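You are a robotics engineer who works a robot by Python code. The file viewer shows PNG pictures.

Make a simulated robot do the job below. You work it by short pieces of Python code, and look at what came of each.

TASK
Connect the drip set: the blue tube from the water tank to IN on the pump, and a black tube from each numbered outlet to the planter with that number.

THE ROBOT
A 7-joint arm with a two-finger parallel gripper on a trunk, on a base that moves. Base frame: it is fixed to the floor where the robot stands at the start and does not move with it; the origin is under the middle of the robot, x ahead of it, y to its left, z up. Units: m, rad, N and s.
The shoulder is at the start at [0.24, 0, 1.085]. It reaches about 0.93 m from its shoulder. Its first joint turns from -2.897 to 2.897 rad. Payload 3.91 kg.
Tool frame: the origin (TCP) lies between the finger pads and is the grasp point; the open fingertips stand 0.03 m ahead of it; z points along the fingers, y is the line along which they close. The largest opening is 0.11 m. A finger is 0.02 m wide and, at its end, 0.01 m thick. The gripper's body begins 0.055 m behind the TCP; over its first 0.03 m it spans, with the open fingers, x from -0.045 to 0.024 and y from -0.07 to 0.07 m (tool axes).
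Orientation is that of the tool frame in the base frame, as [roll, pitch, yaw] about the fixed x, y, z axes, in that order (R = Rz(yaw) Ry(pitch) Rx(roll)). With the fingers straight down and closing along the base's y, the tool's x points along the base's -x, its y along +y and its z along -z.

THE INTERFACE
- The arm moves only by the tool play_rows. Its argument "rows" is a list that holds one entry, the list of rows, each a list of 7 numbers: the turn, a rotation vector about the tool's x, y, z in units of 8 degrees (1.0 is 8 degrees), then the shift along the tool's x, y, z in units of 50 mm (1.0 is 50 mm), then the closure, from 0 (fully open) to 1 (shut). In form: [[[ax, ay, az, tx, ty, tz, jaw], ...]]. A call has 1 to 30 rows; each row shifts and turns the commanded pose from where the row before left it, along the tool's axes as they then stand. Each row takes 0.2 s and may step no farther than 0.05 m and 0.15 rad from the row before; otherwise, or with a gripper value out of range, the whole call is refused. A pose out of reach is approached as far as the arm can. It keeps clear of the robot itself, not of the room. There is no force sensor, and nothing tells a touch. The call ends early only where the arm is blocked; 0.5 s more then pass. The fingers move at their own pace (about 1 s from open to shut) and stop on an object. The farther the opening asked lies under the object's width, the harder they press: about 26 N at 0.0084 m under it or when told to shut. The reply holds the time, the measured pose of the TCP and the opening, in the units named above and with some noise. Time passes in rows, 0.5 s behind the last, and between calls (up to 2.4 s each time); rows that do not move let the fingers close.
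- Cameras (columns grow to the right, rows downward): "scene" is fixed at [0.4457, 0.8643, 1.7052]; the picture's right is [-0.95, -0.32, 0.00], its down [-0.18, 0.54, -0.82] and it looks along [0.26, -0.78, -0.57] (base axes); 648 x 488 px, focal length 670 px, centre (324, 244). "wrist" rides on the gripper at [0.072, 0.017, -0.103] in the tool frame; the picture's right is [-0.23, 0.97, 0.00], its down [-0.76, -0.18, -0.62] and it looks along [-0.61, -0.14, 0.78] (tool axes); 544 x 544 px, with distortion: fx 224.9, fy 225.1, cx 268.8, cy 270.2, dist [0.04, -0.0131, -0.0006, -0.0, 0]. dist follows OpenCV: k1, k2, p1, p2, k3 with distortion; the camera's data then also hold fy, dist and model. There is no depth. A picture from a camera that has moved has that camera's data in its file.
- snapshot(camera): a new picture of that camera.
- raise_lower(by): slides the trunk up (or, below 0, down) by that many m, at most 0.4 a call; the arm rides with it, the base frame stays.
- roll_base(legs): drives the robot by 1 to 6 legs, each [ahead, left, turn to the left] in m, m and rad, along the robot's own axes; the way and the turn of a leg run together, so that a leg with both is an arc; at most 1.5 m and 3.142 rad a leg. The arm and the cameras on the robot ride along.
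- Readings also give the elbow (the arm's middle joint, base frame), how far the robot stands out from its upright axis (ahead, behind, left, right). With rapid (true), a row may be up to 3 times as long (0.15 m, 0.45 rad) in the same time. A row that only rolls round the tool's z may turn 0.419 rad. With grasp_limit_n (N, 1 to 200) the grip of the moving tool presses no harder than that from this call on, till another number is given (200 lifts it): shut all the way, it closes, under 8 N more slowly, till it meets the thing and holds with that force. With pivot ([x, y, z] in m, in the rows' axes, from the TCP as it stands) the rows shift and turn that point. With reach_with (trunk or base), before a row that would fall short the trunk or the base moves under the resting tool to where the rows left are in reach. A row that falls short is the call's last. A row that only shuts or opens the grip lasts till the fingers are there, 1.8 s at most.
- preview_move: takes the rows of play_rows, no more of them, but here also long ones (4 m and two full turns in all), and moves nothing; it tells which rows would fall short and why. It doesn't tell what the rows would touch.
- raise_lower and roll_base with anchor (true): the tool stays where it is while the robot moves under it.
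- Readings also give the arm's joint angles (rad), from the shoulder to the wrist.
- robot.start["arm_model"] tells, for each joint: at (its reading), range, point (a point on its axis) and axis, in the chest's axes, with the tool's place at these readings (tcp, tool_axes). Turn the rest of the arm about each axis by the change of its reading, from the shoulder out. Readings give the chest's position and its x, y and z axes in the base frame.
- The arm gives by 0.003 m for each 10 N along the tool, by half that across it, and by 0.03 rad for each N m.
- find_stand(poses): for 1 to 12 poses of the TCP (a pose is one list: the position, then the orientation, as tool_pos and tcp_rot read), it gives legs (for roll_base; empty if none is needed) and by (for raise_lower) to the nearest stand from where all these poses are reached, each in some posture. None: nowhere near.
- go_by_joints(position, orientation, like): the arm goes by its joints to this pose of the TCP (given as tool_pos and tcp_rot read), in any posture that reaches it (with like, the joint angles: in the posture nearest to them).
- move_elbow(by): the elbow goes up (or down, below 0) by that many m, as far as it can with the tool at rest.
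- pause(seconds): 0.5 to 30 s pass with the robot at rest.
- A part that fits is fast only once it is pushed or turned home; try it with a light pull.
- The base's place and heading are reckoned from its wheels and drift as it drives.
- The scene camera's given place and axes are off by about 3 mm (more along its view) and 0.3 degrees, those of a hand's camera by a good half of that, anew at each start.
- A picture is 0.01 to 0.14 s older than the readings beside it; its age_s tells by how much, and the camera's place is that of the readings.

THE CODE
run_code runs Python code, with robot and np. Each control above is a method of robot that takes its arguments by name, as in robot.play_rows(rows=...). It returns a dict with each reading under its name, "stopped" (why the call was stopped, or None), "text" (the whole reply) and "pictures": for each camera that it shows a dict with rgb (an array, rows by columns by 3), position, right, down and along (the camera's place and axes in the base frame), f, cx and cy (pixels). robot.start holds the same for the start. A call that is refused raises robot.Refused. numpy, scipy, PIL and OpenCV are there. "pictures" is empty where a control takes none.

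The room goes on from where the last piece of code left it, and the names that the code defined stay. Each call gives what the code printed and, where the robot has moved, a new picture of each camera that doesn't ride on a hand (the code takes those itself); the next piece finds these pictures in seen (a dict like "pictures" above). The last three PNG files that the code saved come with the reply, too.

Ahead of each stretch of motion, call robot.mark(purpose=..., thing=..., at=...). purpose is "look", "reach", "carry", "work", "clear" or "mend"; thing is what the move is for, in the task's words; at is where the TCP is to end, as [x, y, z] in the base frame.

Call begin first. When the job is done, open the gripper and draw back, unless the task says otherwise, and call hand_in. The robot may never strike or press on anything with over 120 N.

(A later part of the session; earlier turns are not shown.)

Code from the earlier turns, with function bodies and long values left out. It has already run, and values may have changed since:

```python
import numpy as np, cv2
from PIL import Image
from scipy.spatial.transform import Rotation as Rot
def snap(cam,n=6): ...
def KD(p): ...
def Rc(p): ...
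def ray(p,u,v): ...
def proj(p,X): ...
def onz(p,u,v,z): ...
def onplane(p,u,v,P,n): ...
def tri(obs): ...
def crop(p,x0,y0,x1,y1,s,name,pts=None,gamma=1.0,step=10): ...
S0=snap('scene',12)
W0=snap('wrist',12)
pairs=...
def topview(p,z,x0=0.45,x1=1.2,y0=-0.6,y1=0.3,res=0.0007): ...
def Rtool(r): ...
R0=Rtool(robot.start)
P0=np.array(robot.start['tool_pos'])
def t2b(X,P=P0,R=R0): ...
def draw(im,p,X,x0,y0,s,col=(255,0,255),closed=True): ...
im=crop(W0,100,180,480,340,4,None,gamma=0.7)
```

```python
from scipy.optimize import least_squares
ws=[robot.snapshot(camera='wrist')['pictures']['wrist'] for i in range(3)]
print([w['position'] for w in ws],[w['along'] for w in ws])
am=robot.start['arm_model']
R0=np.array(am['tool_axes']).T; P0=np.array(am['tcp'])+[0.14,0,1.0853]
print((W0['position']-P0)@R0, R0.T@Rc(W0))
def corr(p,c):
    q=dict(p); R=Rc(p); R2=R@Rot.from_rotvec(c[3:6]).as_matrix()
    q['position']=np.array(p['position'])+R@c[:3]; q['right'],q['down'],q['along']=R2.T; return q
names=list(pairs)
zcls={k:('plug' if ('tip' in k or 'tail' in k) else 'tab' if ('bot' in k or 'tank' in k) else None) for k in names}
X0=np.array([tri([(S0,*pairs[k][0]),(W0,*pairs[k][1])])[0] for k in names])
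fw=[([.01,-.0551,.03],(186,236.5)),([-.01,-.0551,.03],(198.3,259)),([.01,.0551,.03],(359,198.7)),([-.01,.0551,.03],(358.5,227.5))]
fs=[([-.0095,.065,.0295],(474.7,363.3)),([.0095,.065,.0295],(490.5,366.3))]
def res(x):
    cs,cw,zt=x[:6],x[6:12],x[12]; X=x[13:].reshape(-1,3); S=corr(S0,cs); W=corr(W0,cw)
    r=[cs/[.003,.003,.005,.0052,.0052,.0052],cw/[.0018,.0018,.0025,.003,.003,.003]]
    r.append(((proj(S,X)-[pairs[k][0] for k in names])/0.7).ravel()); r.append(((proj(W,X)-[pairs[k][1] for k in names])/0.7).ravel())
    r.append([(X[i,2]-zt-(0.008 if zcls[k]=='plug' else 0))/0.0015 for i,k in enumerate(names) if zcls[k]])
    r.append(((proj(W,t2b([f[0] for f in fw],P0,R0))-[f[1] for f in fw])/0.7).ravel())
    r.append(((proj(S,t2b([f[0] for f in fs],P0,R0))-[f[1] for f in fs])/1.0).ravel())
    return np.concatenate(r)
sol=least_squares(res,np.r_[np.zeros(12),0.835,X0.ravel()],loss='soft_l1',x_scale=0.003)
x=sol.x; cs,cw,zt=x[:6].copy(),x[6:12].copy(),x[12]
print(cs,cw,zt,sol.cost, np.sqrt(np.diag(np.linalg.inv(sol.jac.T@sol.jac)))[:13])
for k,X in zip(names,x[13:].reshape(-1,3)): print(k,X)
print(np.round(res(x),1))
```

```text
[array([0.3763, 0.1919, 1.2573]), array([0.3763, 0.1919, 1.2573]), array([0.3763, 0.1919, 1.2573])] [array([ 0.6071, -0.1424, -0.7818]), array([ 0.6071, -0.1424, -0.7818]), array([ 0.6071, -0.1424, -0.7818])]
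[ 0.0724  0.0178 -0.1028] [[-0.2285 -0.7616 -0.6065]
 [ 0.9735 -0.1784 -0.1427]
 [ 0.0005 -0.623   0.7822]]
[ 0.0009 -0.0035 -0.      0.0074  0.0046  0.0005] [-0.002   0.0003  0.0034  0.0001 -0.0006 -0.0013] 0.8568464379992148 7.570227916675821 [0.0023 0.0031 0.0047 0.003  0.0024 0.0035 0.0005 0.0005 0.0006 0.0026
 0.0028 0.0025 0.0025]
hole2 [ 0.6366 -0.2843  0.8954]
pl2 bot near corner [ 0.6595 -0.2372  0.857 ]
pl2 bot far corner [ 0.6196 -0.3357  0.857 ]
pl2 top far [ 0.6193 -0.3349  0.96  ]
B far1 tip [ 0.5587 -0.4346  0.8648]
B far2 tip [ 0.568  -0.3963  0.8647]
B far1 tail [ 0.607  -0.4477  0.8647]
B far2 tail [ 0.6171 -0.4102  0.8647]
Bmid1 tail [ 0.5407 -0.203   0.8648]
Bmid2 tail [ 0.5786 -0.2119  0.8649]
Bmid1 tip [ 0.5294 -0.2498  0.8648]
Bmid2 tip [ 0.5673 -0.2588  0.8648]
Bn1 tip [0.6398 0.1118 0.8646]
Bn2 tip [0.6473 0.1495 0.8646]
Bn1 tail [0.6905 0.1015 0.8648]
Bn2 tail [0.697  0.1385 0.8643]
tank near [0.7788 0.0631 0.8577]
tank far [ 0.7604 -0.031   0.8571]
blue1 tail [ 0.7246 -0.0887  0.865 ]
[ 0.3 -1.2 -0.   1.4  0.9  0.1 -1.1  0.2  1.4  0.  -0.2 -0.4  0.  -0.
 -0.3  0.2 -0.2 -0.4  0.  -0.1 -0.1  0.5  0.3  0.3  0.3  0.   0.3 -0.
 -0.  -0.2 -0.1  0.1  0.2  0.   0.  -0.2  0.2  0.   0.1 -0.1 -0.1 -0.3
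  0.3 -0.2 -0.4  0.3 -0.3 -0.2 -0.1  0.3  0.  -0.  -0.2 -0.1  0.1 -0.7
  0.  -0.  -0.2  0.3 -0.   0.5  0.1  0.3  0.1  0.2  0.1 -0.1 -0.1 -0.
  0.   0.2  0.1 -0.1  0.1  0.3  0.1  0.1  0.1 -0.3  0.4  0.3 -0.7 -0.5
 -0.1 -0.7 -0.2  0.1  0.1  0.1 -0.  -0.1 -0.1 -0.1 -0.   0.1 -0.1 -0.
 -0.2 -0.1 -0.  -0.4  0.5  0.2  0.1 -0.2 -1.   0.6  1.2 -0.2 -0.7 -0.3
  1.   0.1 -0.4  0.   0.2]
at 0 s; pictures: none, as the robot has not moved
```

```python
S=corr(S0,cs); W=corr(W0,cw)
# box: origin = front-left(+y) bottom corner; corners (d,w,h) flags
def boxpts(b,fl):
    x,y,a,D,Wd,H=b; u=np.array([np.cos(a),np.sin(a),0]); v=np.array([-np.sin(a),np.cos(a),0])
    return np.array([np.array([x,y,zt])+f[0]*D*u-f[1]*Wd*v+[0,0,f[2]*H] for f in fl])
obs={'tank':([((0,0,0),(288.3,364.3)),((0,1,0),(315.5,333)),((1,0,0),(225,337)),((0,0,1),(285.5,291)),((0,1,1),(315,261.3)),((1,0,1),(217.3,267.3)),((1,1,1),(249.5,239.3))],[.78,.06,-.2,.13,.1,.18]),
'pump':([((0,0,1),(175,258.3)),((0,1,1),(234.3,214.5)),((1,0,1),(133,242.5)),((1,1,1),(194.7,200.7)),((0,0,0),(182,302.5)),((1,0,0),(141,285.5))],[1.03,-.03,-.2,.1,.2,.11]),
'p2':([((0,0,0),(393.7,280.3)),((0,1,0),(422.3,258)),((1,0,0),(353.3,261.3)),((0,0,1),(395,239)),((0,1,1),(426,217.7)),((1,0,1),(354,220.3))],[.66,-.237,-.4,.105,.105,.1]),
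'p3':([((0,0,0),(333,245.3)),((0,1,0),(354.5,226)),((0,0,1),(331.3,205.5)),((0,1,1),(356,186)),((1,1,1),(317.5,175))],[.82,-.31,-.2,.105,.105,.1]),
'p1':([((0,1,0),(337.3,290.3)),((0,1,1),(338,249)),((1,1,1),(301,229))],[.8,-.07,-.5,.105,.105,.1])}
BX={}
for k,(o,b0) in obs.items():
    def f(b):
        r=(proj(S,boxpts(b,[a for a,_ in o]))-[c for _,c in o]).ravel()
        if k in('p1','p3'): r=np.r_[r,(b[3:]-BX['p2'][3:])*1000]
        if k=='p1':
            q=proj(S,boxpts(b,[(0,1,0),(0,0,0)])); d=(q[1]-q[0])/np.linalg.norm(q[1]-q[0]); r=np.r_[r,np.cross(d,np.array([315.7,303.3])-q[0])]
        return r
    so=least_squares(f,b0); BX[k]=so.x; print(k,so.x,np.degrees(so.x[2]),np.round(so.fun,1))
hp={'OUT':('tank',302.9,332.6),'IN':('pump',188.4,283.3),'o1':('pump',204.3,270.3),'o2':('pump',217.8,259.3),'o3':('pump',230.8,247.7),'h1':('p1',318.5,287.4),'h2':('p2',410.4,254.8),'h3':('p3',344.8,221.4)}
H={}
for k,(b,u,v) in hp.items():
    B=BX[b]; n=np.array([np.cos(B[2]),np.sin(B[2]),0]); H[k]=onplane(S,u,v,[B[0],B[1],zt],n)
    print(k,H[k],'h',H[k][2]-zt,'from left',np.linalg.norm(H[k][:2]-B[:2]))
tips={'p1':[(286.5,194),(299.5,190),(310.5,188.5)],'p2':[(386,154.5),(394,160.5),(400.5,166),(408.7,182)],'p3':[(310,122.5),(316,128),(325.5,129.5),(341,142)]}
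im=topview(S,zt+0.004)
def tv(X): return np.round(np.c_[(0.3-X[:,1])/0.0007,(1.2-X[:,0])/0.0007]).astype(np.int32)
for k,b in BX.items():
    cv2.polylines(im,[tv(boxpts(b,[(0,0,0),(0,1,0),(1,1,0),(1,0,0)]))],True,(0,255,0),2)
for k,h in H.items(): cv2.circle(im,tuple(int(i) for i in tv(h[None])[0]),5,(255,255,0),-1)
Image.fromarray(im).save('a.png')
for k in tips:
    c=boxpts(BX[k],[(.5,.5,1)])[0]; n=c-S['position']; n[2]=0
    print(k,c,[onplane(S,u,v,c,n) for u,v in tips[k]])
```

```text
tank [ 0.7787  0.062  -0.1948  0.1392  0.0962  0.1649] -11.161747280347194 [-0.  -0.2  0.  -0.5  0.1  0.7 -0.   0.4  0.   0.3  0.  -0.9 -0.1  0.1]
pump [ 1.0417 -0.0308 -0.2132  0.1079  0.1864  0.1075] -12.212609292295971 [ 0.   0.4  0.1 -0.2  0.1 -0.2 -0.3  0.  -0.3  0.1  0.3 -0.1]
p2 [ 0.6603 -0.2355 -0.3918  0.1063  0.1077  0.1041] -22.44574046264463 [-0.9  0.3 -0.3 -0.1 -0.3 -0.4  0.9  0.2  0.2 -0.2  0.4  0.1]
p3 [ 0.8196 -0.3136 -0.2311  0.1059  0.107   0.104 ] -13.241520098806813 [-1.4  1.2  0.7 -1.5  0.7  1.1  0.5 -0.2 -0.6 -1.1 -0.3 -0.6 -0. ]
p1 [ 0.8082 -0.0702 -0.4672  0.106   0.1077  0.1036] -26.770807099874 [-0.1  0.4 -0.1 -0.  -0.2 -1.1 -0.3 -0.  -0.5  0.7]
OUT [0.7688 0.0116 0.8916] h 0.0347329319795745 from left 0.0513868499232618
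IN [ 1.0362 -0.056   0.8882] h 0.031328938668590656 from left 0.02575673408440255
o1 [ 1.0257 -0.1046  0.8887] h 0.031840630498154554 from left 0.07551187791519325
o2 [ 1.0163 -0.1479  0.8891] h 0.03220717348524993 from left 0.11983913517083314
o3 [ 1.0068 -0.1919  0.8919] h 0.03501584621408882 from left 0.16478321427079284
h1 [ 0.7837 -0.1188  0.8946] h 0.03772723161428615 from left 0.054487237577233734
h2 [ 0.6376 -0.2904  0.891 ] h 0.03417792006305298 from left 0.059367130440323844
h3 [ 0.8065 -0.3692  0.8925] h 0.03565321301582669 from left 0.05711413854311604
p1 [ 0.8313 -0.1421  0.9604] [array([ 0.851 , -0.1345,  1.0847]), array([ 0.8285, -0.1432,  1.0927]), array([ 0.8096, -0.1505,  1.0954])]
p2 [ 0.6888 -0.3056  0.9609] [array([ 0.7057, -0.3021,  1.1093]), array([ 0.6896, -0.3054,  1.0971]), array([ 0.6764, -0.3082,  1.0858]), array([ 0.6581, -0.312 ,  1.051 ])]
p3 [ 0.8589 -0.3778  0.9609] [array([ 0.8875, -0.3683,  1.1228]), array([ 0.8755, -0.3723,  1.1103]), array([ 0.8565, -0.3786,  1.1069]), array([ 0.8249, -0.3891,  1.078 ])]
at 0 s; pictures: a.png
```

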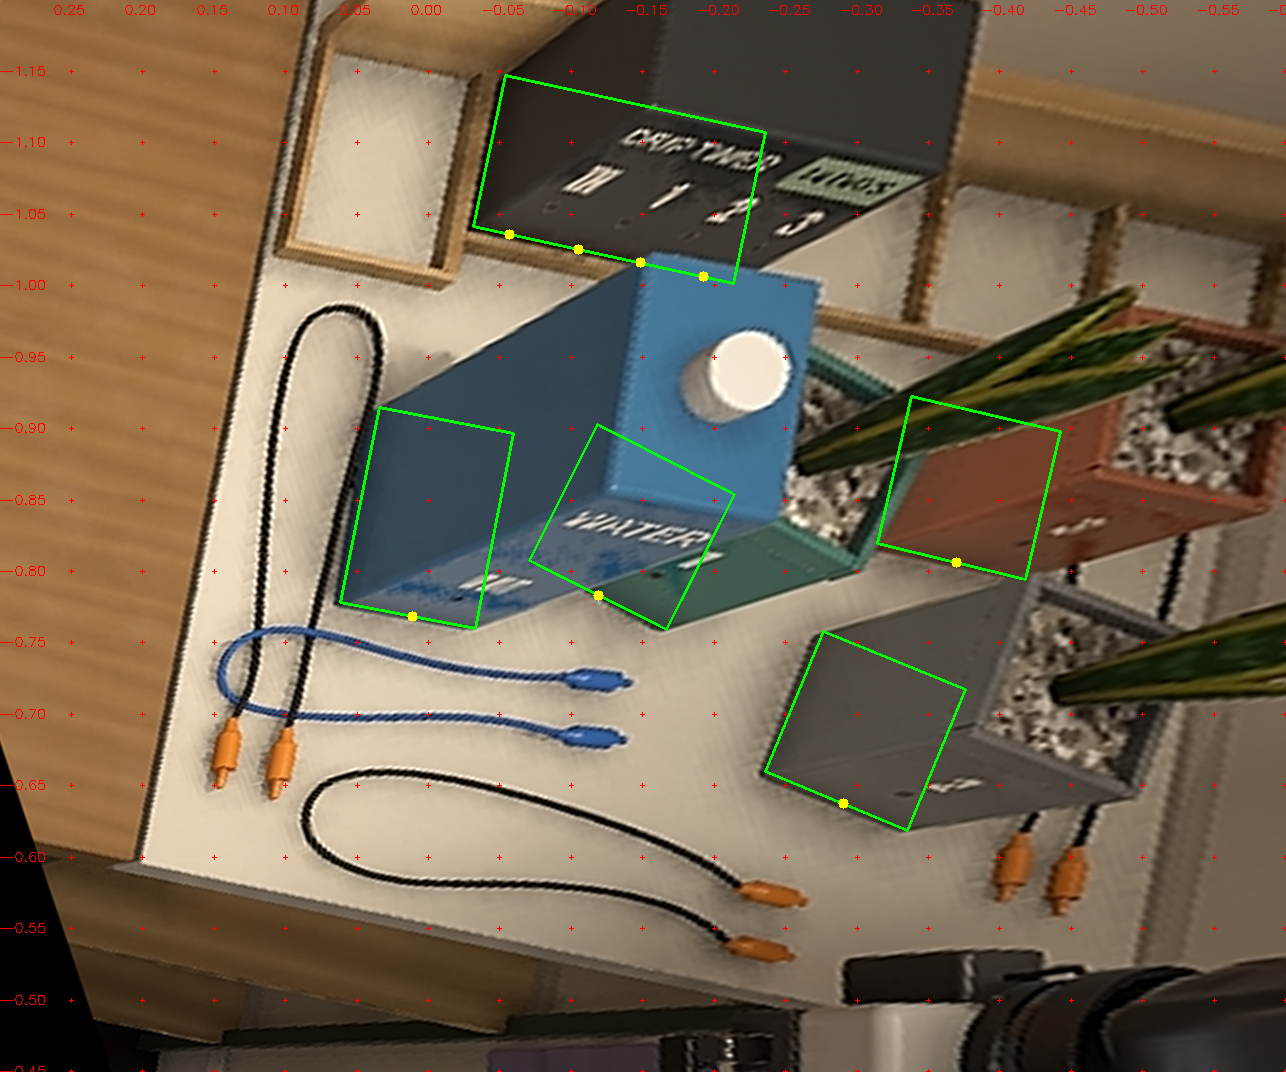

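```python
# hand outline from scene (planes y=const in tool frame)
def toolpt(p,u,v,y): 
    X=onplane(p,u,v,P0+R0@[0,y,0],R0[:,1]); return (X-P0)@R0
for n,(u,v,y) in {'box bl':(461,276,.015),'box br':(475,278.5,.015),'box tl':(464.5,252.5,.015),'box tl far':(467,241,-.015),'cam r':(593.3,262,.03),'cam bot':(572,276.5,.025),'cam top':(583,246,.02),'cam l':(560.5,261.5,.025),'rail r':(513,310,.055),'rail l':(474,293,.055),'carr l':(478.5,320,.07),'carr r':(500,324.5,.07),'ring l':(476.5,235,0),'ring r':(536,240,0),'wr l':(479,207,0),'wr r':(544,212,0)}.items():
    print(n,toolpt(S,u,v,y))
AX=np.array(am['axis']);AX/=np.linalg.norm(AX,axis=1)[:,None];PT=np.array(am['point']);Q0=np.array(am['at']);QR=np.array(am['range'])
def rod(a,t):
    K=np.array([[0,-a[2],a[1]],[a[2],0,-a[0]],[-a[1],a[0],0]]); return np.eye(3)+np.sin(t)*K+(1-np.cos(t))*K@K
def fk(q,ch):
    # ch=(x,y,z,yaw) of chest
    R=rod([0,0,1],ch[3]); t=np.array(ch[:3],float); pts=[];axs=[]
    for i in range(7):
        pts.append(R@PT[i]+t); axs.append(R@AX[i])
        Ri=rod(AX[i],q[i]-Q0[i]); t=t+R@(PT[i]-Ri@PT[i]); R=R@Ri
    return R@np.array(am['tcp'])+t, R@np.array(am['tool_axes']).T, np.array(pts), np.array(axs)
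def Rhand(psi,lean=0,roll=0):
    # psi: heading of tool -x (deg); lean>0: hand leans back; roll>0: hand leans to the right
    return Rot.from_euler('xyz',[0,0,psi],degrees=True).as_matrix()@Rot.from_euler('x',roll,degrees=True).as_matrix()@Rot.from_euler('y',-lean,degrees=True).as_matrix()@np.diag([-1,1,-1.])
def row_between(Pa,Ra,Pb,Rb,jaw):
    rv=Rot.from_matrix(Ra.T@Rb).as_rotvec(); t=Ra.T@(np.array(Pb)-Pa)
    return list(rv/np.radians(8))+list(t/0.05)+[jaw]
r=robot.preview_move(rows=[[row_between(P0,R0,[0.68,-0.11,0.95],Rhand(-92,15),0.7)]])
print(r)
print(robot.find_stand(poses=[[1.0,-0.05,0.92,np.pi,0,np.pi-0.2],[0.54,-0.23,0.89,np.pi,0,np.pi-1.8]]))
```

```text
box bl [-0.0447  0.015  -0.0593]
box br [-0.0278  0.015  -0.0596]
box tl [-0.0447  0.015  -0.0944]
box tl far [-0.0458 -0.015  -0.0914]
cam r [ 0.0948  0.03   -0.1232]
cam bot [ 0.078   0.025  -0.0956]
cam top [ 0.0814  0.02   -0.135 ]
cam l [ 0.0621  0.025  -0.1129]
rail r [ 0.0219  0.055  -0.0551]
rail l [-0.0244  0.055  -0.0683]
carr l [-0.0138  0.07   -0.0424]
carr r [ 0.0107  0.07   -0.0424]
ring l [-0.0349 -0.     -0.1121]
ring r [ 0.0325  0.     -0.1196]
wr l [-0.037   0.     -0.1506]
wr r [ 0.0345  0.     -0.158 ]
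{'stopped': None, 'text': 'every row is in reach', 'every row is in reach': '', 'pictures': {}}
{'stopped': None, 'text': 'legs: [[0.225, 0.075, 0.0]]\nby: 0.0', 'legs': [[0.225, 0.075, 0.0]], 'by': 0.0, 'pictures': {}}
at 0 s; pictures: scene
```

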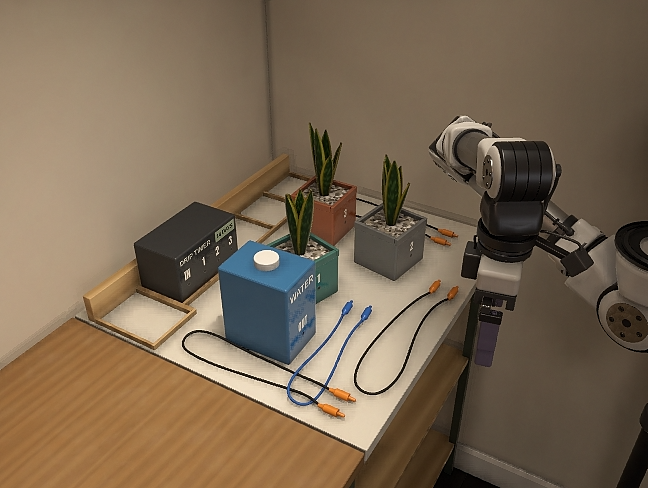

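```python
def toolx(p,u,v,x):
    X=onplane(p,u,v,P0+R0@[x,0,0],R0[:,0]); return (X-P0)@R0
for n,(u,v) in {'rail lo -y':(98,328),'rail lo +y':(457,274),'rail -y tip':(57,391),'rail +y tip':(519,334),'body -y':(50,405),'body +y':(515,348)}.items(): print(n,toolx(W,u,v,0.023))
def ik(P,R,ch,q0,swivel=None,it=60):
    q=np.array(q0,float)
    for i in range(it):
        p,r,pts,axs=fk(q,ch)
        e=np.r_[P-p,Rot.from_matrix(R@r.T).as_rotvec()*0.3]
        if np.abs(e).max()<1e-4: break
        J=np.r_[np.cross(axs,p-pts).T,axs.T*0.3]
        dq=J.T@np.linalg.solve(J@J.T+1e-4*np.eye(6),e); dq*=min(1,0.3/np.abs(dq).max()); q+=dq
    return q,np.abs(e).max()<1e-3
def manifold(P,R,ch,q0,n=70,st=0.06):
    q,ok=ik(P,R,ch,q0,it=200)
    if not ok: return []
    out=[q]
    for sg in (1,-1):
        qq=q.copy(); prev=None
        for i in range(n):
            p,r,pts,axs=fk(qq,ch); J=np.r_[np.cross(axs,p-pts).T,axs.T*0.3]; v=np.linalg.svd(J)[2][-1]
            if prev is None: v=v*sg*np.sign(v[2]+1e-9)
            elif v@prev<0: v=-v
            prev=v; qq,ok=ik(P,R,ch,qq+st*v,it=10)
            if not ok: break
            out.append(qq) if sg>0 else out.insert(0,qq)
    return out
STEM=[(0.831,-0.142,1.10),(0.689,-0.306,1.11),(0.859,-0.378,1.125)]
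def envd(X):
    d=[X[:,0]*0.2+X[:,1]*0.98+0.39, X[:,2]-zt]
    for x,y,z in STEM: d.append(np.hypot(np.maximum(np.hypot(X[:,0]-x,X[:,1]-y)-0.03,0),np.maximum(X[:,2]-z,0)))
    d.append(np.hypot(np.maximum(np.hypot(X[:,0]-.838,X[:,1])-0.075,0),np.maximum(X[:,2]-1.04,0)))
    return np.min(d,0)
def armclear(q,ch):
    p,r,pts,axs=fk(q,ch); s=np.linspace(0,1,12)[:,None]
    a=envd(pts[1]+s*(pts[3]-pts[1])).min()-0.06; b=envd(pts[4]+s*(pts[5]-pts[4])).min()-0.05; c=envd(pts[3][None])[0]-0.07
    return min(a,b,c)
def tcp_from_grip(G,R,dz=0.025): return np.array(G)-R[:,2]*dz
KP={'b2':((.683,-.108,.865),-93,22,0),'OUT':((.747,.016,.895),-11,22,0),'b1':((.723,-.113,.865),-92,0,10),'IN':((1.015,-.045,.896),-12,0,0),
'a':((.665,.107,.865),-191,10,0),'h1':((.766,-.11,.895),-27,10,0),'o1':((1.003,-.094,.896),-12,0,0),'B1':((.536,-.223,.865),-103,10,0),'B2':((.574,-.232,.865),-103,0,0),'h2':((.62,-.283,.895),-22,10,0),'o2':((.995,-.137,.896),-12,0,0),
'c1':((.596,-.404,.865),165,5,0),'h3':((.79,-.365,.895),-13,5,18),'c2':((.586,-.442,.865),165,0,0),'o3':((.985,-.18,.896),-12,0,0)}
def wrap(a): return (a+np.pi)%(2*np.pi)-np.pi
def survey(bx,by,bh,z,keys=None):
    ch=(bx+0.14*np.cos(bh),by+0.14*np.sin(bh),z,bh); print('--- base',bx,by,bh,z)
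    for k,(G,psi,le,ro) in KP.items():
        if keys and k not in keys: continue
        R=Rhand(psi,le,ro); P=tcp_from_grip(G,R)
        ms=manifold(P,R,ch,[0.5,1.9,-0.5,1.8,-0.5,2.0,np.clip(np.radians(-psi-160),-3,3)])
        rows=[]
        for q in ms:
            qq=q.copy(); qq[6]=wrap(q[6]); m=np.min(np.minimum(qq-QR[:,0],QR[:,1]-qq)); c=armclear(q,ch)
            if m>0.03 and c>0.01: rows.append((qq,m,c,fk(q,ch)[2][3]))
        if not rows: print(k,'NONE',len(ms)); continue
        b=max(rows,key=lambda r:min(r[1]/4,r[2]))
        print(k,len(rows),'q3 %.2f..%.2f'%(min(r[0][2] for r in rows),max(r[0][2] for r in rows)),np.round(b[0],2),'m %.2f c %.3f'%b[1:3],np.round(b[3],2))
survey(0.16,-0.01,0,1.085); survey(0.16,-0.01,0,1.16)
```

```text
rail lo -y [ 0.023  -0.0538 -0.0532]
rail lo +y [ 0.023   0.0538 -0.0548]
rail -y tip [ 0.023  -0.0521 -0.0732]
rail +y tip [ 0.023   0.0538 -0.073 ]
body -y [ 0.023  -0.0512 -0.0766]
body +y [ 0.023   0.0512 -0.0757]
--- base 0.16 -0.01 0 1.085
b2 15 q3 -1.79..-1.59 [ 1.3   1.54 -1.59  2.52 -1.72  1.95 -0.33] m 0.05 c 0.022 [ 0.53 -0.35  1.07]
OUT NONE 141
b1 25 q3 -1.74..-1.39 [ 1.55  1.18 -1.41  2.48 -1.84  1.86 -0.71] m 0.09 c 0.027 [ 0.44 -0.34  0.95]
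IN 13 q3 -2.32..-1.89 [ 0.59  2.03 -2.14  1.29 -0.93  1.22 -2.48] m 0.13 c 0.035 [ 0.69 -0.17  1.23]
a 8 q3 -1.78..-1.66 [ 0.84  1.94 -1.69  2.41 -1.22  1.2   1.64] m 0.16 c 0.040 [ 0.65 -0.24  1.21]
h1 23 q3 -1.68..-1.31 [ 1.43  2.02 -1.65  2.35 -1.47  1.17 -1.75] m 0.14 c 0.035 [ 0.48 -0.33  1.24]
o1 12 q3 -2.29..-1.90 [ 0.68  2.05 -2.15  1.33 -0.92  1.2  -2.56] m 0.11 c 0.028 [ 0.67 -0.19  1.24]
B1 NONE 141
B2 23 q3 -1.71..-1.42 [ 2.14  1.22 -1.42  2.54 -1.65  1.94 -0.99] m 0.03 c 0.041 [ 0.25 -0.32  0.97]
h2 26 q3 -1.65..-1.25 [ 2.18  2.02 -1.62  2.43 -1.4   1.06 -2.53] m 0.14 c 0.033 [ 0.24 -0.3   1.24]
o2 13 q3 -2.28..-1.85 [ 0.76  2.05 -2.13  1.33 -0.93  1.21 -2.62] m 0.12 c 0.027 [ 0.66 -0.22  1.23]
c1 NONE 141
h3 18 q3 -2.12..-1.03 [ 1.6   1.27 -1.19  1.61 -1.57  1.81 -2.92] m 0.08 c 0.036 [ 0.42 -0.36  0.99]
c2 NONE 141
o3 13 q3 -2.30..-1.87 [ 0.85  2.02 -2.08  1.33 -0.98  1.24 -2.68] m 0.15 c 0.032 [ 0.64 -0.24  1.22]
--- base 0.16 -0.01 0 1.16
b2 22 q3 -2.15..-1.79 [ 1.22  1.73 -1.93  2.48 -1.85  1.6  -0.23] m 0.08 c 0.032 [ 0.56 -0.33  1.21]
OUT NONE 141
b1 32 q3 -2.09..-1.60 [ 1.59  1.45 -1.77  2.46 -1.94  1.44 -0.64] m 0.11 c 0.046 [ 0.43 -0.37  1.11]
IN 21 q3 -2.53..-1.83 [ 0.55  1.95 -2.24  1.29 -0.96  1.1  -2.47] m 0.22 c 0.055 [ 0.71 -0.17  1.27]
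a 15 q3 -2.11..-1.58 [ 0.78  1.8  -1.9   2.39 -1.46  1.15  1.71] m 0.18 c 0.048 [ 0.68 -0.23  1.23]
h1 30 q3 -1.97..-1.45 [ 1.39  1.74 -1.77  2.35 -1.76  1.29 -1.67] m 0.22 c 0.035 [ 0.5  -0.35  1.22]
o1 22 q3 -2.53..-1.81 [ 0.62  1.98 -2.29  1.33 -0.91  1.06 -2.56] m 0.18 c 0.046 [ 0.69 -0.19  1.28]
B1 NONE 141
B2 29 q3 -2.06..-1.66 [ 2.17  1.48 -1.78  2.51 -1.79  1.52 -0.99] m 0.05 c 0.047 [ 0.23 -0.32  1.12]
h2 32 q3 -1.97..-1.45 [ 2.18  1.05 -1.5   2.42 -1.98  1.85 -2.63] m 0.14 c 0.033 [ 0.25 -0.29  0.98]
o2 22 q3 -2.52..-1.80 [ 0.69  2.   -2.31  1.33 -0.89  1.05 -2.64] m 0.17 c 0.043 [ 0.68 -0.2   1.29]
c1 NONE 141
h3 7 q3 -2.40..-2.22 [ 1.45  2.06 -2.28  1.6  -0.58  0.89  2.91] m 0.09 c 0.036 [ 0.47 -0.33  1.31]
c2 NONE 141
o3 22 q3 -2.51..-1.79 [ 0.78  1.97 -2.26  1.33 -0.94  1.07 -2.69] m 0.19 c 0.045 [ 0.66 -0.23  1.28]
at 0 s; pictures: none, as the robot has not moved
```

```python
p0,r0,pt0,ax0=fk(np.zeros(7),(0,0,0,0)); print(p0,r0,pt0,ax0,sep='\n')
```

```text
[ 0.1    0.    -0.925]
[[-1.      0.0002  0.    ]
 [ 0.0002  1.      0.0001]
 [-0.      0.0001 -1.    ]]
[[ 0.1     0.      0.1   ]
 [ 0.1     0.      0.    ]
 [ 0.1     0.     -0.1079]
 [ 0.1353 -0.     -0.36  ]
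 [ 0.1    -0.     -0.4751]
 [ 0.1     0.0001 -0.72  ]
 [ 0.1     0.     -0.79  ]]
[[ 0.      0.     -1.    ]
 [-0.     -1.      0.    ]
 [ 0.      0.     -1.    ]
 [-0.0001 -1.     -0.0001]
 [-0.      0.0001 -1.    ]
 [-0.0002 -1.     -0.0001]
 [ 0.      0.0001 -1.    ]]
at 0 s; pictures: none, as the robot has not moved
```

```python
LA=np.hypot(.36,.0353); DE=np.arctan2(.0353,.36)
def aik(P,R,sh,hd=0,flip=False,phis=np.radians(np.arange(-180,180,5))):
    Wp=P-0.205*R[:,2]; dv=Wp-sh; d=np.linalg.norm(dv)
    if d>2*LA-1e-4: return None
    bend=2*np.arccos(d/2/LA); q4=bend+2*DE; n=dv/d
    up=np.array([0,0,1.])-n*n[2]; up/=np.linalg.norm(up); rt=np.cross(n,up)
    e=np.cos(phis)[:,None]*up+np.sin(phis)[:,None]*rt   # elbow direction; phi>0: to the right
    E=sh+n*d/2+e*LA*np.sin(bend/2)
    an=DE+bend/2; n0=np.array([np.sin(an),0,-np.cos(an)]); e0=np.array([-np.cos(an),0,-np.sin(an)])
    B0=np.array([n0,e0,np.cross(n0,e0)]).T
    B=np.stack([np.tile(n,(len(phis),1)),e,np.cross(n,e)],2); R3=B@B0.T
    a=Rot.from_matrix(rod([0,0,1],-hd)@R3).as_euler('ZYZ')
    q1=-wrap(a[:,0]+np.pi); q2=a[:,1]; q3=-wrap(a[:,2]+np.pi)
    R4=R3@rod([0,-1,0],q4); Rw=np.transpose(R4,(0,2,1))@R@np.diag([-1,1,-1.])
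    b=Rot.from_matrix(Rw).as_euler('ZYZ')
    if flip: q5,q6,q7=-b[:,0],-b[:,1],-b[:,2]
    else: q5,q6,q7=-wrap(b[:,0]+np.pi),b[:,1],-wrap(b[:,2]+np.pi)
    Q=np.c_[q1,q2,q3,np.full(len(phis),q4),q5,q6,q7]
    m=np.minimum(Q-QR[:,0],QR[:,1]-Q).min(1)
    s=np.linspace(0,1,8)[None,:,None]
    U=sh+s*(E-sh)[:,None]; F=E[:,None]+s*0.85*(Wp-E)[:,None]
    def ed(X):
        Y=X.reshape(-1,3); return envd(Y).reshape(X.shape[:2]).min(1)
    c=np.minimum(np.minimum(ed(U)-0.06,ed(F)-0.045),envd(E)-0.075)
    return Q,m,c,E,np.degrees(phis)
o=aik(P0,R0,np.array([.24,0,1.0853])); i=np.argmin(np.linalg.norm(o[0]-Q0,axis=1)); print(o[0][i],o[4][i],o[3][i])
import warnings; warnings.filterwarnings('ignore')
xs=np.arange(0.42,0.17,-0.03); ys=np.arange(0.3,-0.21,-0.05)
def fmap(k,z,flip,side):
    G,psi,le,ro=KP[k]; R=Rhand(psi,le,ro); P=tcp_from_grip(G,R); out=[]
    for x in xs:
        l=''
        for y in ys:
            o=aik(P,R,np.array([x,y,z]),0,flip)
            if o is None: l+='.'; continue
            ok=(o[1]>0.05)&(o[2]>0.015)&(o[4]*side>0)
            if not ok.any(): l+='-'; continue
            q7=np.median(o[0][ok,6]); n=ok.sum()
            l+=('N' if n>3 else 'n') if q7<0 else ('P' if n>3 else 'p')
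        out.append(l)
    return out
for z in (1.16,):
  for flip in (False,True):
    for side in (1,-1):
        print('z',z,'flip',flip,'side',side,' cols y=0.3..-0.2'); ms=[fmap(k,z,flip,side) for k in KP]
        print('     '+' '.join('%-11s'%k for k in KP))
        for i,x in enumerate(xs): print('%.2f '%x+' '.join(m[i] for m in ms))
```

```text
[ 0.5359  1.895  -0.8369  2.2114 -0.8377  1.8952 -1.2157] 90.0 [ 0.5403 -0.1479  1.2224]
z 1.16 flip False side 1  cols y=0.3..-0.2
     b2          OUT         b1          IN          a           h1          o1          B1          B2          h2          o2          c1          h3          c2          o3         
0.42 NNNNN---PPP NNN------NN NNNNNNN---- -NNNNNNNNNN PPPPPPPPPPP NNNNNNNNNNN p-NNNNNNNNN NNNNN------ NNNNNN----- PP-NNNN---- P--NNNNNNNN .NNNNNPP--- ..--PPpN--- .NNNNNNP--- .---NNNNNNN
0.39 NNNNNNNNPPP NNNN---NNNN NNNNNNNNNpP p-NNNNNNNNN PPPPPPPPPPP NNNNNNNNNNN .-nNNNNNNNN NNNNNN----- NNNNNNN---- PP-NNNNN--- .P--NNNNNNN .NNNNPPp--- ...--PpNn-- .NNNNNPP--- ..--nNNNNNN
0.36 NNNNNNNNNPP NNNNNNNNNNN NNNNNNNNNNP .-NNNNNNNNN PPPPPPPPPPP NNNNNNNNNNN ..-nNNNNNNN NNNNNN----- NNNNNNN---- Pp-NNNNn--- ..--nNNNNNN .NNNNPPp--- ...--PpNn-- ..NNNNPp--- ...--NNNNNN
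0.33 NNNNNNNNNNP NNNNNNNNNNN NNNNNNNNNNN ...NNNNNNNN PPPPPPPPPPP NNNNNNNNNNN ...-nNNNNNN NNNNNNN---- NNNNNNN---- PP-NNNNn--- ....-nNNNNN .NNNNPPp--- ...--PpNn-- ..NNNNP---- ....--NNNNN
0.30 NNNNNNNNNNN NNNNNNNNNNN NNNNNNNNNNN .....NNNn.. PPPPPPPPPPP NNNNNNNNNNN .....-nnn-- NNNNNNN---- NNNNNNNn--- Pp-NNNNn--- .....--nnnn ..NNNPP---- ....-PpNn-- ..NNNNP---- ......-nNNN
0.27 NNNNNNNNNNN NNNNNNNNNNN NNNNNNNNNNN ........... PPPPPPPPPPP NNNNNNNNNNN ........... NNNNNNNn--- NNNNNNNn--- PP-NNNNn--- ........... ..NNNPPp--- ....--pNn-- ..NNNNPp--- ........---
0.24 NNNNNNNNNNN NNNNNNNNNNN NNNNNNNNNNN ........... PPPPPPPPPPP NNNNNNNNNNN ........... NNNNNNNn--- NNNNNNNn--- PP-NNNNn--- ........... ..NNNPPp--- .....-PpNn- ...NNNPp--- ...........
0.21 NNNNNNNNNNN NNNNNNNNNNN NNNNNNNNNNN ........... PPPPPPPPPPP NNNNNNNNNNN ........... NNNNNNNn--- NNNNNNNn--- PP-NNNNn--- ........... ...NNPPp--- ......ppNn- ...NNNPp--- ...........
0.18 NNNNNNNNNNN NNNNNNNNNNN NNNNNNNNNNN ........... PPPPPPPPPPP NNNNNNNNNNN ........... NNNNNNNn--- NNNNNNNn--- PPpNNNNn--- ........... ...NNPPp--- ......-pNnn ...NNNPp--- ...........
z 1.16 flip False side -1  cols y=0.3..-0.2
     b2          OUT         b1          IN          a           h1          o1          B1          B2          h2          o2          c1          h3          c2          o3         
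0.42 PPPPp---NNN PPP------PP PPPPPPp---- PPPPPPPPPP- NNNNNNNNNNN PPPPPPPPPPP PPPPPPPPPPP PPPPP------ PPPPPP----- PPPPPPP---- PPPPPPPPPPP .n--------- ..---pPPPPP .NNNNNnnnnn .PPPPPPPPPP
0.39 PPPp-NNNNNN PPPP---PPPP PPPPPPnNNNN PPPPPPPPPP- NNNNNNNNNNN PPPPPPPPPPP .PPPPPPPPPP PPPPPP----- PPPPPPP---- PPPPPPPP--- .PPPPPPPPPP .N--n------ ...--pPPPpp .NNNNNnnnnn ..PPPPPPPPP
0.36 ----nNNNNNN PPPPPPPPPPP PPPPpnnNNNN .PPPPPPPP-- NNNNNNNNNNN PPPPPPPPPPP ..PPPPPPPP- PPPPPP----- -PPPPPP---- PPPPPPPP--- ..PPPPPPPPP .Nnnnn----- ...---ppppp ..NNNNNNnnn ...PPPPPPPP
0.33 ---NNNNNNNN PPPPPPPPPPP ----nnNNNNN ...PPPPP--n NNNNNNNNNNN PPPPPPPPPPP ...PPPPPP-- PPPPPPP---- ---PPP----- PPPPPPPPP-- ....PPPPPP- .NNnnnnn--n ...----pppp ..NNNNNNnNN ....-PPPPPp
0.30 nNNNNNNNNNN PPPPPPPPPPP nnnnnNNNNNN .....---n.. NNNNNNNNNNN PPPPPPPPPPP .....PP---- --PPPP----- n-------nN- PPPPPPPPPPP .....-pp--- ..NNnnnnnnn ....---pppp ..NNNNNNNNN ......-pp--
0.27 NNNNNNNNNNN PPPPPPPPPPP NNNNNNNNNNN ........... NNNNNNNNNNN PPPPPPPPPPP ........... n------nN-- Nn-----nNNN PPPPPPPPPPP ........... ..NNNNNnnnn ....----ppp ..NNNNNNNNN ........---
0.24 NNNNNNNNNNN PPPPPPPPPPP NNNNNNNNNNN ........... NNNNNNNNNNN PPPPPPPPPPP ........... Nn---nnNNNN NNNn-nnNNNN PPPPPPPPPPP ........... ..NNNNNNNNN .....----pp ...NNNNNNNN ...........
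0.21 NNNNNNNNNNN PPPPPPPPPPP NNNNNNNNNNN ........... NNNNNNNNNNP PPPPPPPPPP- ........... NNNnnnNNNNN NNNNNNNNNNN PPPPPPPPPPP ........... ...NNNNNNNN ......---pp ...NNNNNNNN ...........
0.18 NNNNNNNNNNN PPPPPPPPPPP NNNNNNNNNNN ........... NNNNNNNNNNP PPPPPPPPPP- ........... NNNNNNNNNNN NNNNNNNNNNN PPPPPPPPPPP ........... ...NNNNNNNN ......----p ...NNNNNNNN ...........
z 1.16 flip True side 1  cols y=0.3..-0.2
     b2          OUT         b1          IN          a           h1          o1          B1          B2          h2          o2          c1          h3          c2          o3         
0.42 PPPPP----NN PPP------PP PPPPPPP---- PPPPPPPPPPP NNNNNNNNNNN PPPPPPPPPPP NPPPPPPPPPP PPPPP------ PPPPPP----- NNPPPPP---- NNPPPPPPPPP .PPPP--n--- ..--NNPP--- .PPPPP----- .-NPPPPPPPP
0.39 PPPPPPPp--N PPPP---PPPP PPPPPPPPp-n NPPPPPPPPPP NNNNNNNNNNN PPPPPPPPPPP .PPPPPPPPPP PPPPPP----- PPPPPPP---- NNPPPPPP--- .NNPPPPPPPP .PPPP--n--- ...--NPPp-- .PPPPP----- ..-PPPPPPPP
0.36 PPPPPPPP--- PPPPPPPPPPP PPPPPPPPPp- .NPPPPPPPPP NNNNNNNNNNN PPPPPPPPPPP ..PPPPPPPPP PPPPPP----- PPPPPPP---- NNPPPPPp--- ..npPPPPPPP .PPPp--n--- ...--NPPp-- ..PPPp----- ...-PPPPPPP
0.33 PPPPPPPPp-- PPPPPPPPPPP PPPPPPPPPpp ...PPPPPPPP NNNNNNNNNNN PPPPPPPPPPP ...PPPPPPPP PPPPPPP---- PPPPPPP---- NNPPPPPp--- ....-pPPPPP .PPPP-Nn--- ...--NPPp-- ..PPPp----- ....-pPPPPP
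0.30 PPPPPPPPP-- PPPPPPPPPPP PPPPPPPPPPp .....PPPp.. NNNNNNNNNNN PPPPPPPPPPP .....pppp-- PPPPPPP---- PPPPPPPp--- NNPPPPPp--- .....--pppp ..PPP-N---- ....-NPPP-- ..PPPp----- ......-pPPP
0.27 PPPPPPPPPP- PPPPPPPPPPP PPPPPPPPPPp ........... NNNNNNNNNNN PPPPPPPPPPP ........... PPPPPPPp--- PPPPPPPp--- NNPPPPPp--- ........... ..PPp-Nn--- ....--PPP-- ..PPPp----- ........---
0.24 PPPPPPPPPPP PPPPPPPPPPP PPPPPPPPPPP ........... NNNNNNNNNNN PPPPPPPPPPP ........... PPPPPPPp--- PPPPPPPp--- NNPPPPPp--- ........... ..PPP-N---- .....-NPPp- ...PPp----- ...........
0.21 PPPPPPPPPPP PPPPPPPPPPP PPPPPPPPPPP ........... NNNNNNNNNNN PPPPPPPPPPP ........... PPPPPPPp--- PPPPPPPp--- NNPPPPPp--- ........... ...PP-Nn--- ......NPPP- ...PPP----- ...........
0.18 PPPPPPPPPPP PPPPPPPPPPP PPPPPPPPPPP ........... NNNNNNNNNNN PPPPPPPPPPP ........... PPPPPPPp--- PPPPPPPp--- NNPPPPPp--- ........... ...PP-Nn--- ......-PPPp ...PPP----- ...........
z 1.16 flip True side -1  cols y=0.3..-0.2
     b2          OUT         b1          IN          a           h1          o1          B1          B2          h2          o2          c1          h3          c2          o3         
0.42 NNNNN---PPP NNN------NN NNNNNNN---- NNNNNNNNNNN PPPPPPPPPP- NNNNNNNNNNN NNNNNNNNNNN NNNNN------ NNNNNN----- NNNNNNN---- NNNNNNNNNNN .P--------- ..---nNNNNN .PPPPPppppp .NNNNNNNNNN
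0.39 NNNNPPPPPPP NNNN---NNNN NNNNNNNPPPP NNNNNNNNNNN PPPPPPPPPP- NNNNNNNNNNN .NNNNNNNNNN NNNNNN----- NNNNNNN---- NNNNNNNN--- .NNNNNNNNNN .P--p------ ...--nNNNnn .PPPPPppppp ..NNNNNNNNN
0.36 NNNNPPPPPPP NNNNNNNNNNN NNNNNNPPPPP .NNNNNNNNNN PPPPPPPPPP- NNNNNNNNNNN ..NNNNNNNNN NNNNNN----- NNNNNNN---- NNNNNNNN--- ..NNNNNNNNN .Ppppp----- ...---nnnnn ..PPPPPPppp ...NNNNNNNN
0.33 NNPPPPPPPPP NNNNNNNNNNN NNNNNPPPPPP ...NNNNNNPP PPPPPPPPPP- NNNNNNNNNNN ...NNNNNNNN NNNNNNN---- NNNNNNNN--- NNNNNNNNN-- ....NNNNNNN .PPppppp--p ...----nnnn ..PPPPPPpPP ....-NNNNNN
0.30 PPPPPPPPPPP NNNNNNNNNNN PNNPPPPPPPP .....NNPP.. PPPPPPPPPP- NNNNNNNNNNN .....NNNNP- NNNNNNN---- PNNNNNNNPP- NNNNNNNNNNN .....-nNNnp ..PPppppppp ....---nnnn ..PPPPPPPPP ......-nnNN
0.27 PPPPPPPPPPP NNNNNNNNNNN PPPPPPPPPPP ........... PPPPPPPPP-- NNNNNNNNNNN ........... PNNNNNPPP-- PPPPNPPPPPP NNNNNNNNNNN ........... ..PPPPPpppp ....----nnn ..PPPPPPPPP ........---
0.24 PPPPPPPPPPP NNNNNNNNNNN PPPPPPPPPPP ........... PPPPPPPPP-- NNNNNNNNNNN ........... PPPPPPPPPPP PPPPPPPPPPP NNNNNNNNNNN ........... ..PPPPPPPPP .....----nn ...PPPPPPPP ...........
0.21 PPPPPPPPPPP NNNNNNNNNNN PPPPPPPPPPP ........... PPPPPPPPP-n NNNNNNNNNNN ........... PPPPPPPPPPP PPPPPPPPPPP NNNNNNNNNNN ........... ...PPPPPPPP ......---nn ...PPPPPPPP ...........
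0.18 PPPPPPPPPPP NNNNNNNNNNN PPPPPPPPPPP ........... PPPPPPPPP-n NNNNNNNNNNN ........... PPPPPPPPPPP PPPPPPPPPPP NNNNNNNNNNN ........... ...PPPPPPPP ......----n ...PPPPPPPP ...........
at 0 s; pictures: none, as the robot has not moved
```

```python
from scipy.interpolate import PchipInterpolator, CubicSpline
TC_p=(W0['position']-P0)@R0; TC_R=R0.T@Rc(W0)
def tool_of(p):
    R=Rc(p)@TC_R.T; return np.array(p['position'])-R@TC_p,R
def angles(R):
    M=R@np.diag([-1,1,-1.]); a=Rot.from_matrix(M).as_euler('ZXY',degrees=True); return np.array([a[0],-a[2],a[1]])
def here():
    return tool_of(robot.snapshot(camera='wrist')['pictures']['wrist'])
LAST={}
def show(r):
    LAST['r']=r; P,R=here()
    print('t',r['time_s'],'stop',r['stopped'],'| P',P,'ang',np.round(angles(R),2),'read',r['tool_pos'],'gap',r['finger_gap'],'\n  q',r['joint angles'],'elbow',r['elbow'],'chest',r['chest position'])
robot.mark(purpose='reach',thing='blue tube',at=[0.564,0.203,1.225])
r=robot.roll_base(legs=[[0.115,0.03,0.0]]); print(r['text']); show(r)
r=robot.raise_lower(by=0.07); show(r); print(r['robot x, y, heading'])
W1=snap('wrist',8); S1=snap('scene',8)
Image.fromarray(W1['rgb']).resize((1088,1088),Image.BICUBIC).save('a.png')
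```

```text
time_s: 1.5
tool_pos: [0.5633, 0.2041, 1.1537]
tcp_rot: [3.139, 0.001, 3.14]
finger_gap: 0.1102
joint angles: [0.531, 1.888, -0.834, 2.211, -0.84, 1.902, -1.21]
elbow: [0.6514, -0.1197, 1.2237]
trunk travel left (down, up): [-0.6, 0.082]
robot x, y, heading: [0.1112, 0.0318, 0.002]
stands out: [0.618, 0.34, 0.34, 0.34]
chest position: [0.2537, 0.0313, 1.0855]
chest axes: [[1.0, -0.0008, -0.0007], [0.0008, 1.0, -0.0001], [0.0007, 0.0001, 1.0]]
t 1.5 stop None | P [0.5631 0.2029 1.1547] ang [0.01 0.04 0.01] read [0.5633, 0.2041, 1.1537] gap 0.1102 
  q [0.531, 1.888, -0.834, 2.211, -0.84, 1.902, -1.21] elbow [0.6514, -0.1197, 1.2237] chest [0.2537, 0.0313, 1.0855]
t 3.0 stop None | P [0.5628 0.2022 1.2229] ang [-0.03 -0.01 -0.01] read [0.5626, 0.2045, 1.2243] gap 0.1102 
  q [0.531, 1.89, -0.834, 2.21, -0.84, 1.902, -1.21] elbow [0.6545, -0.1153, 1.2894] chest [0.2548, 0.0307, 1.1538]
[0.1117, 0.0319, 0.002]
at 3 s; pictures: scene, a.png
```

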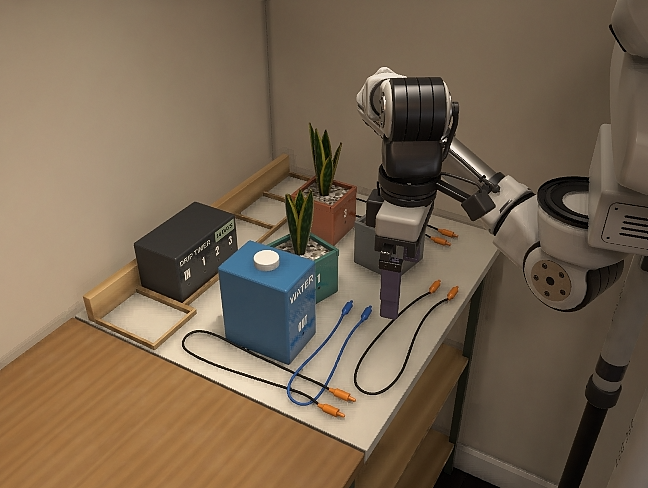

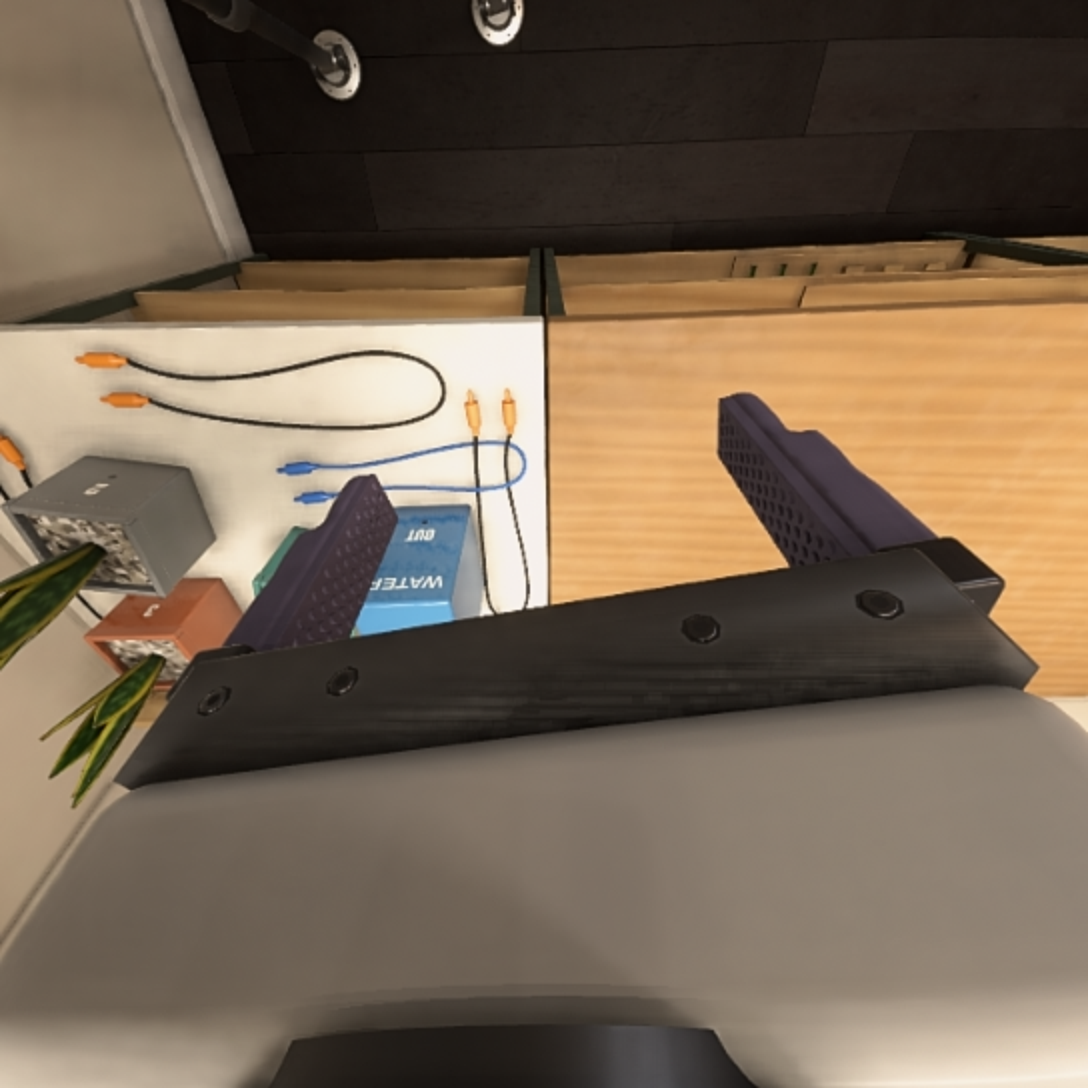

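```python
def jaw(g): return float(np.clip(1-g/0.11,0,1))
CUR={'jaw':0.0}
def gen(wps,v=0.04,w=0.13,start=None,j0=None,nmin=2,ramp=3):
    """wps: list of (P,(psi,lean,roll),jaw); smooth path from the present pose"""
    P,R=start if start is not None else here(); a0=angles(R)
    if 'psi' in CUR: a0[0]+=360*np.round((CUR['psi']-a0[0])/360)
    K=np.array([np.r_[P,a0,CUR['jaw'] if j0 is None else j0]]+[np.r_[p,a,j] for p,a,j in wps],float)
    d=np.maximum(np.linalg.norm(np.diff(K[:,:3],axis=0),axis=1)/v,np.radians(np.linalg.norm(np.diff(K[:,3:6],axis=0),axis=1))/w)+1e-6
    t=np.r_[0,np.cumsum(d)]; f=PchipInterpolator(t,K); ts=np.linspace(0,t[-1],600); X=f(ts)
    c=np.r_[0,np.cumsum(np.maximum(np.linalg.norm(np.diff(X[:,:3],axis=0),axis=1)/v,np.radians(np.linalg.norm(np.diff(X[:,3:6],axis=0),axis=1))/w)+1e-9)]
    n=nmin
    while True:
        sp=np.minimum(np.minimum((np.arange(n)+0.6)/ramp,(n-np.arange(n)-0.4)/ramp),1)
        if sp.sum()>=c[-1]: break
        n+=1
    X=f(np.interp(np.cumsum(sp)/sp.sum()*c[-1],c,ts))
    rows=[];poses=[]
    for x in X:
        Rn=Rhand(*x[3:6]); rows.append([float(i) for i in row_between(P,R,x[:3],Rn,float(np.clip(x[6],0,1)))]); P,R=x[:3],Rn; poses.append((P,R))
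    return rows,poses,X
def go(wps,extra=0,dry=False,limit=None,**k):
    rows,poses,X=gen(wps,**k)
    rows+= [[0,0,0,0,0,0,rows[-1][6]]]*extra
    if dry:
        print(len(rows),'rows',robot.preview_move(rows=[rows[:30]])['text']); return rows,poses
    for i in range(0,len(rows),30):
        kw={} if limit is None else {'grasp_limit_n':limit}
        r=robot.play_rows(rows=[rows[i:i+30]],**kw)
        if r['stopped']: print(r['text']); break
    CUR['jaw']=rows[-1][6]; CUR['psi']=X[-1][3]; CUR['goal']=poses[-1]
    show(r); P,R=here(); print('  n',len(rows),'err mm',(P-poses[-1][0])*1000,'deg',np.degrees(Rot.from_matrix(R@poses[-1][1].T).as_rotvec()))
    return r
wp=[([0.675,0.03,1.04],(-42,15,0),jaw(0.05))]
go(wp,dry=True)
robot.mark(purpose='reach',thing='blue tube',at=[0.675,0.03,1.04])
r=go(wp)
W2=snap('wrist',8); S2=snap('scene',8)
Image.fromarray(W2['rgb'][:400]).resize((1632,1200),Image.BICUBIC).save('a.png')
```

```text
10 rows every row is in reach
t 5.9 stop None | P [0.6738 0.0312 1.0412] ang [-41.81  15.25  -0.11] read [0.6749, 0.0314, 1.0412] gap 0.0497 
  q [1.155, 1.785, -1.342, 2.496, -1.491, 1.665, -1.058] elbow [0.527, -0.2761, 1.2432] chest [0.2537, 0.0308, 1.1584]
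  n 10 err mm [-1.2492  1.1808  1.1514] deg [-0.247  -0.1106  0.1948]
at 6 s; pictures: scene, a.png
```

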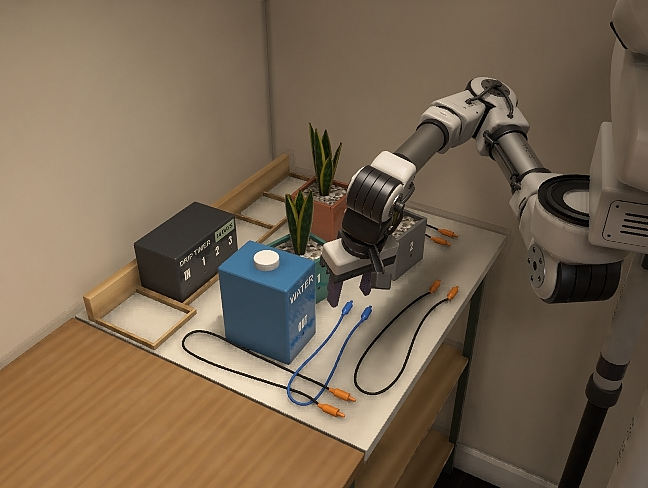

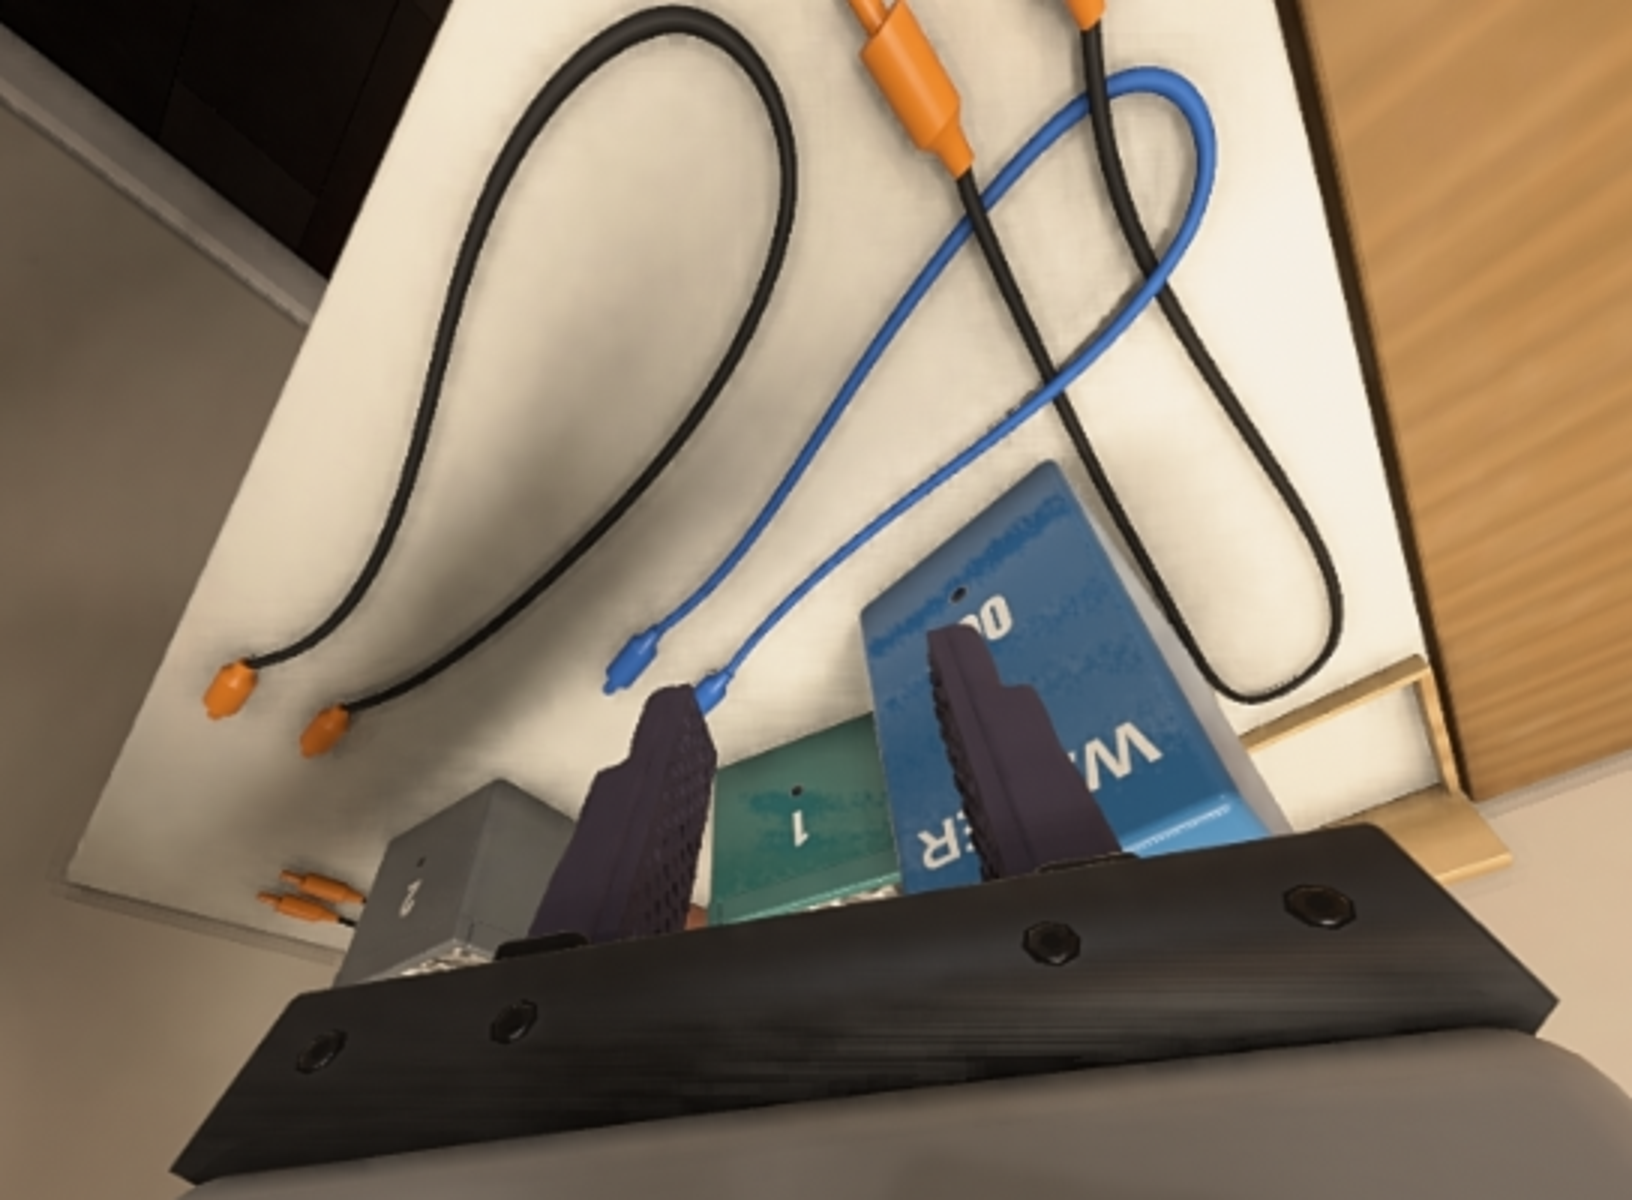

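```python
a=crop(W2,190,180,350,280,9,'a.png'); b=crop(W1,30,170,280,290,6,'b.png')
print(here(), tool_of(W2))
```

```text
(array([0.6738, 0.0312, 1.0412]), array([[-0.7195,  0.6666,  0.1948],
       [ 0.6428,  0.7454, -0.1767],
       [-0.263 , -0.0019, -0.9648]])) (array([0.6738, 0.0312, 1.0412]), array([[-0.7195,  0.6666,  0.1948],
       [ 0.6428,  0.7454, -0.1767],
       [-0.263 , -0.0019, -0.9648]]))
at 6 s; pictures: a.png, b.png
```

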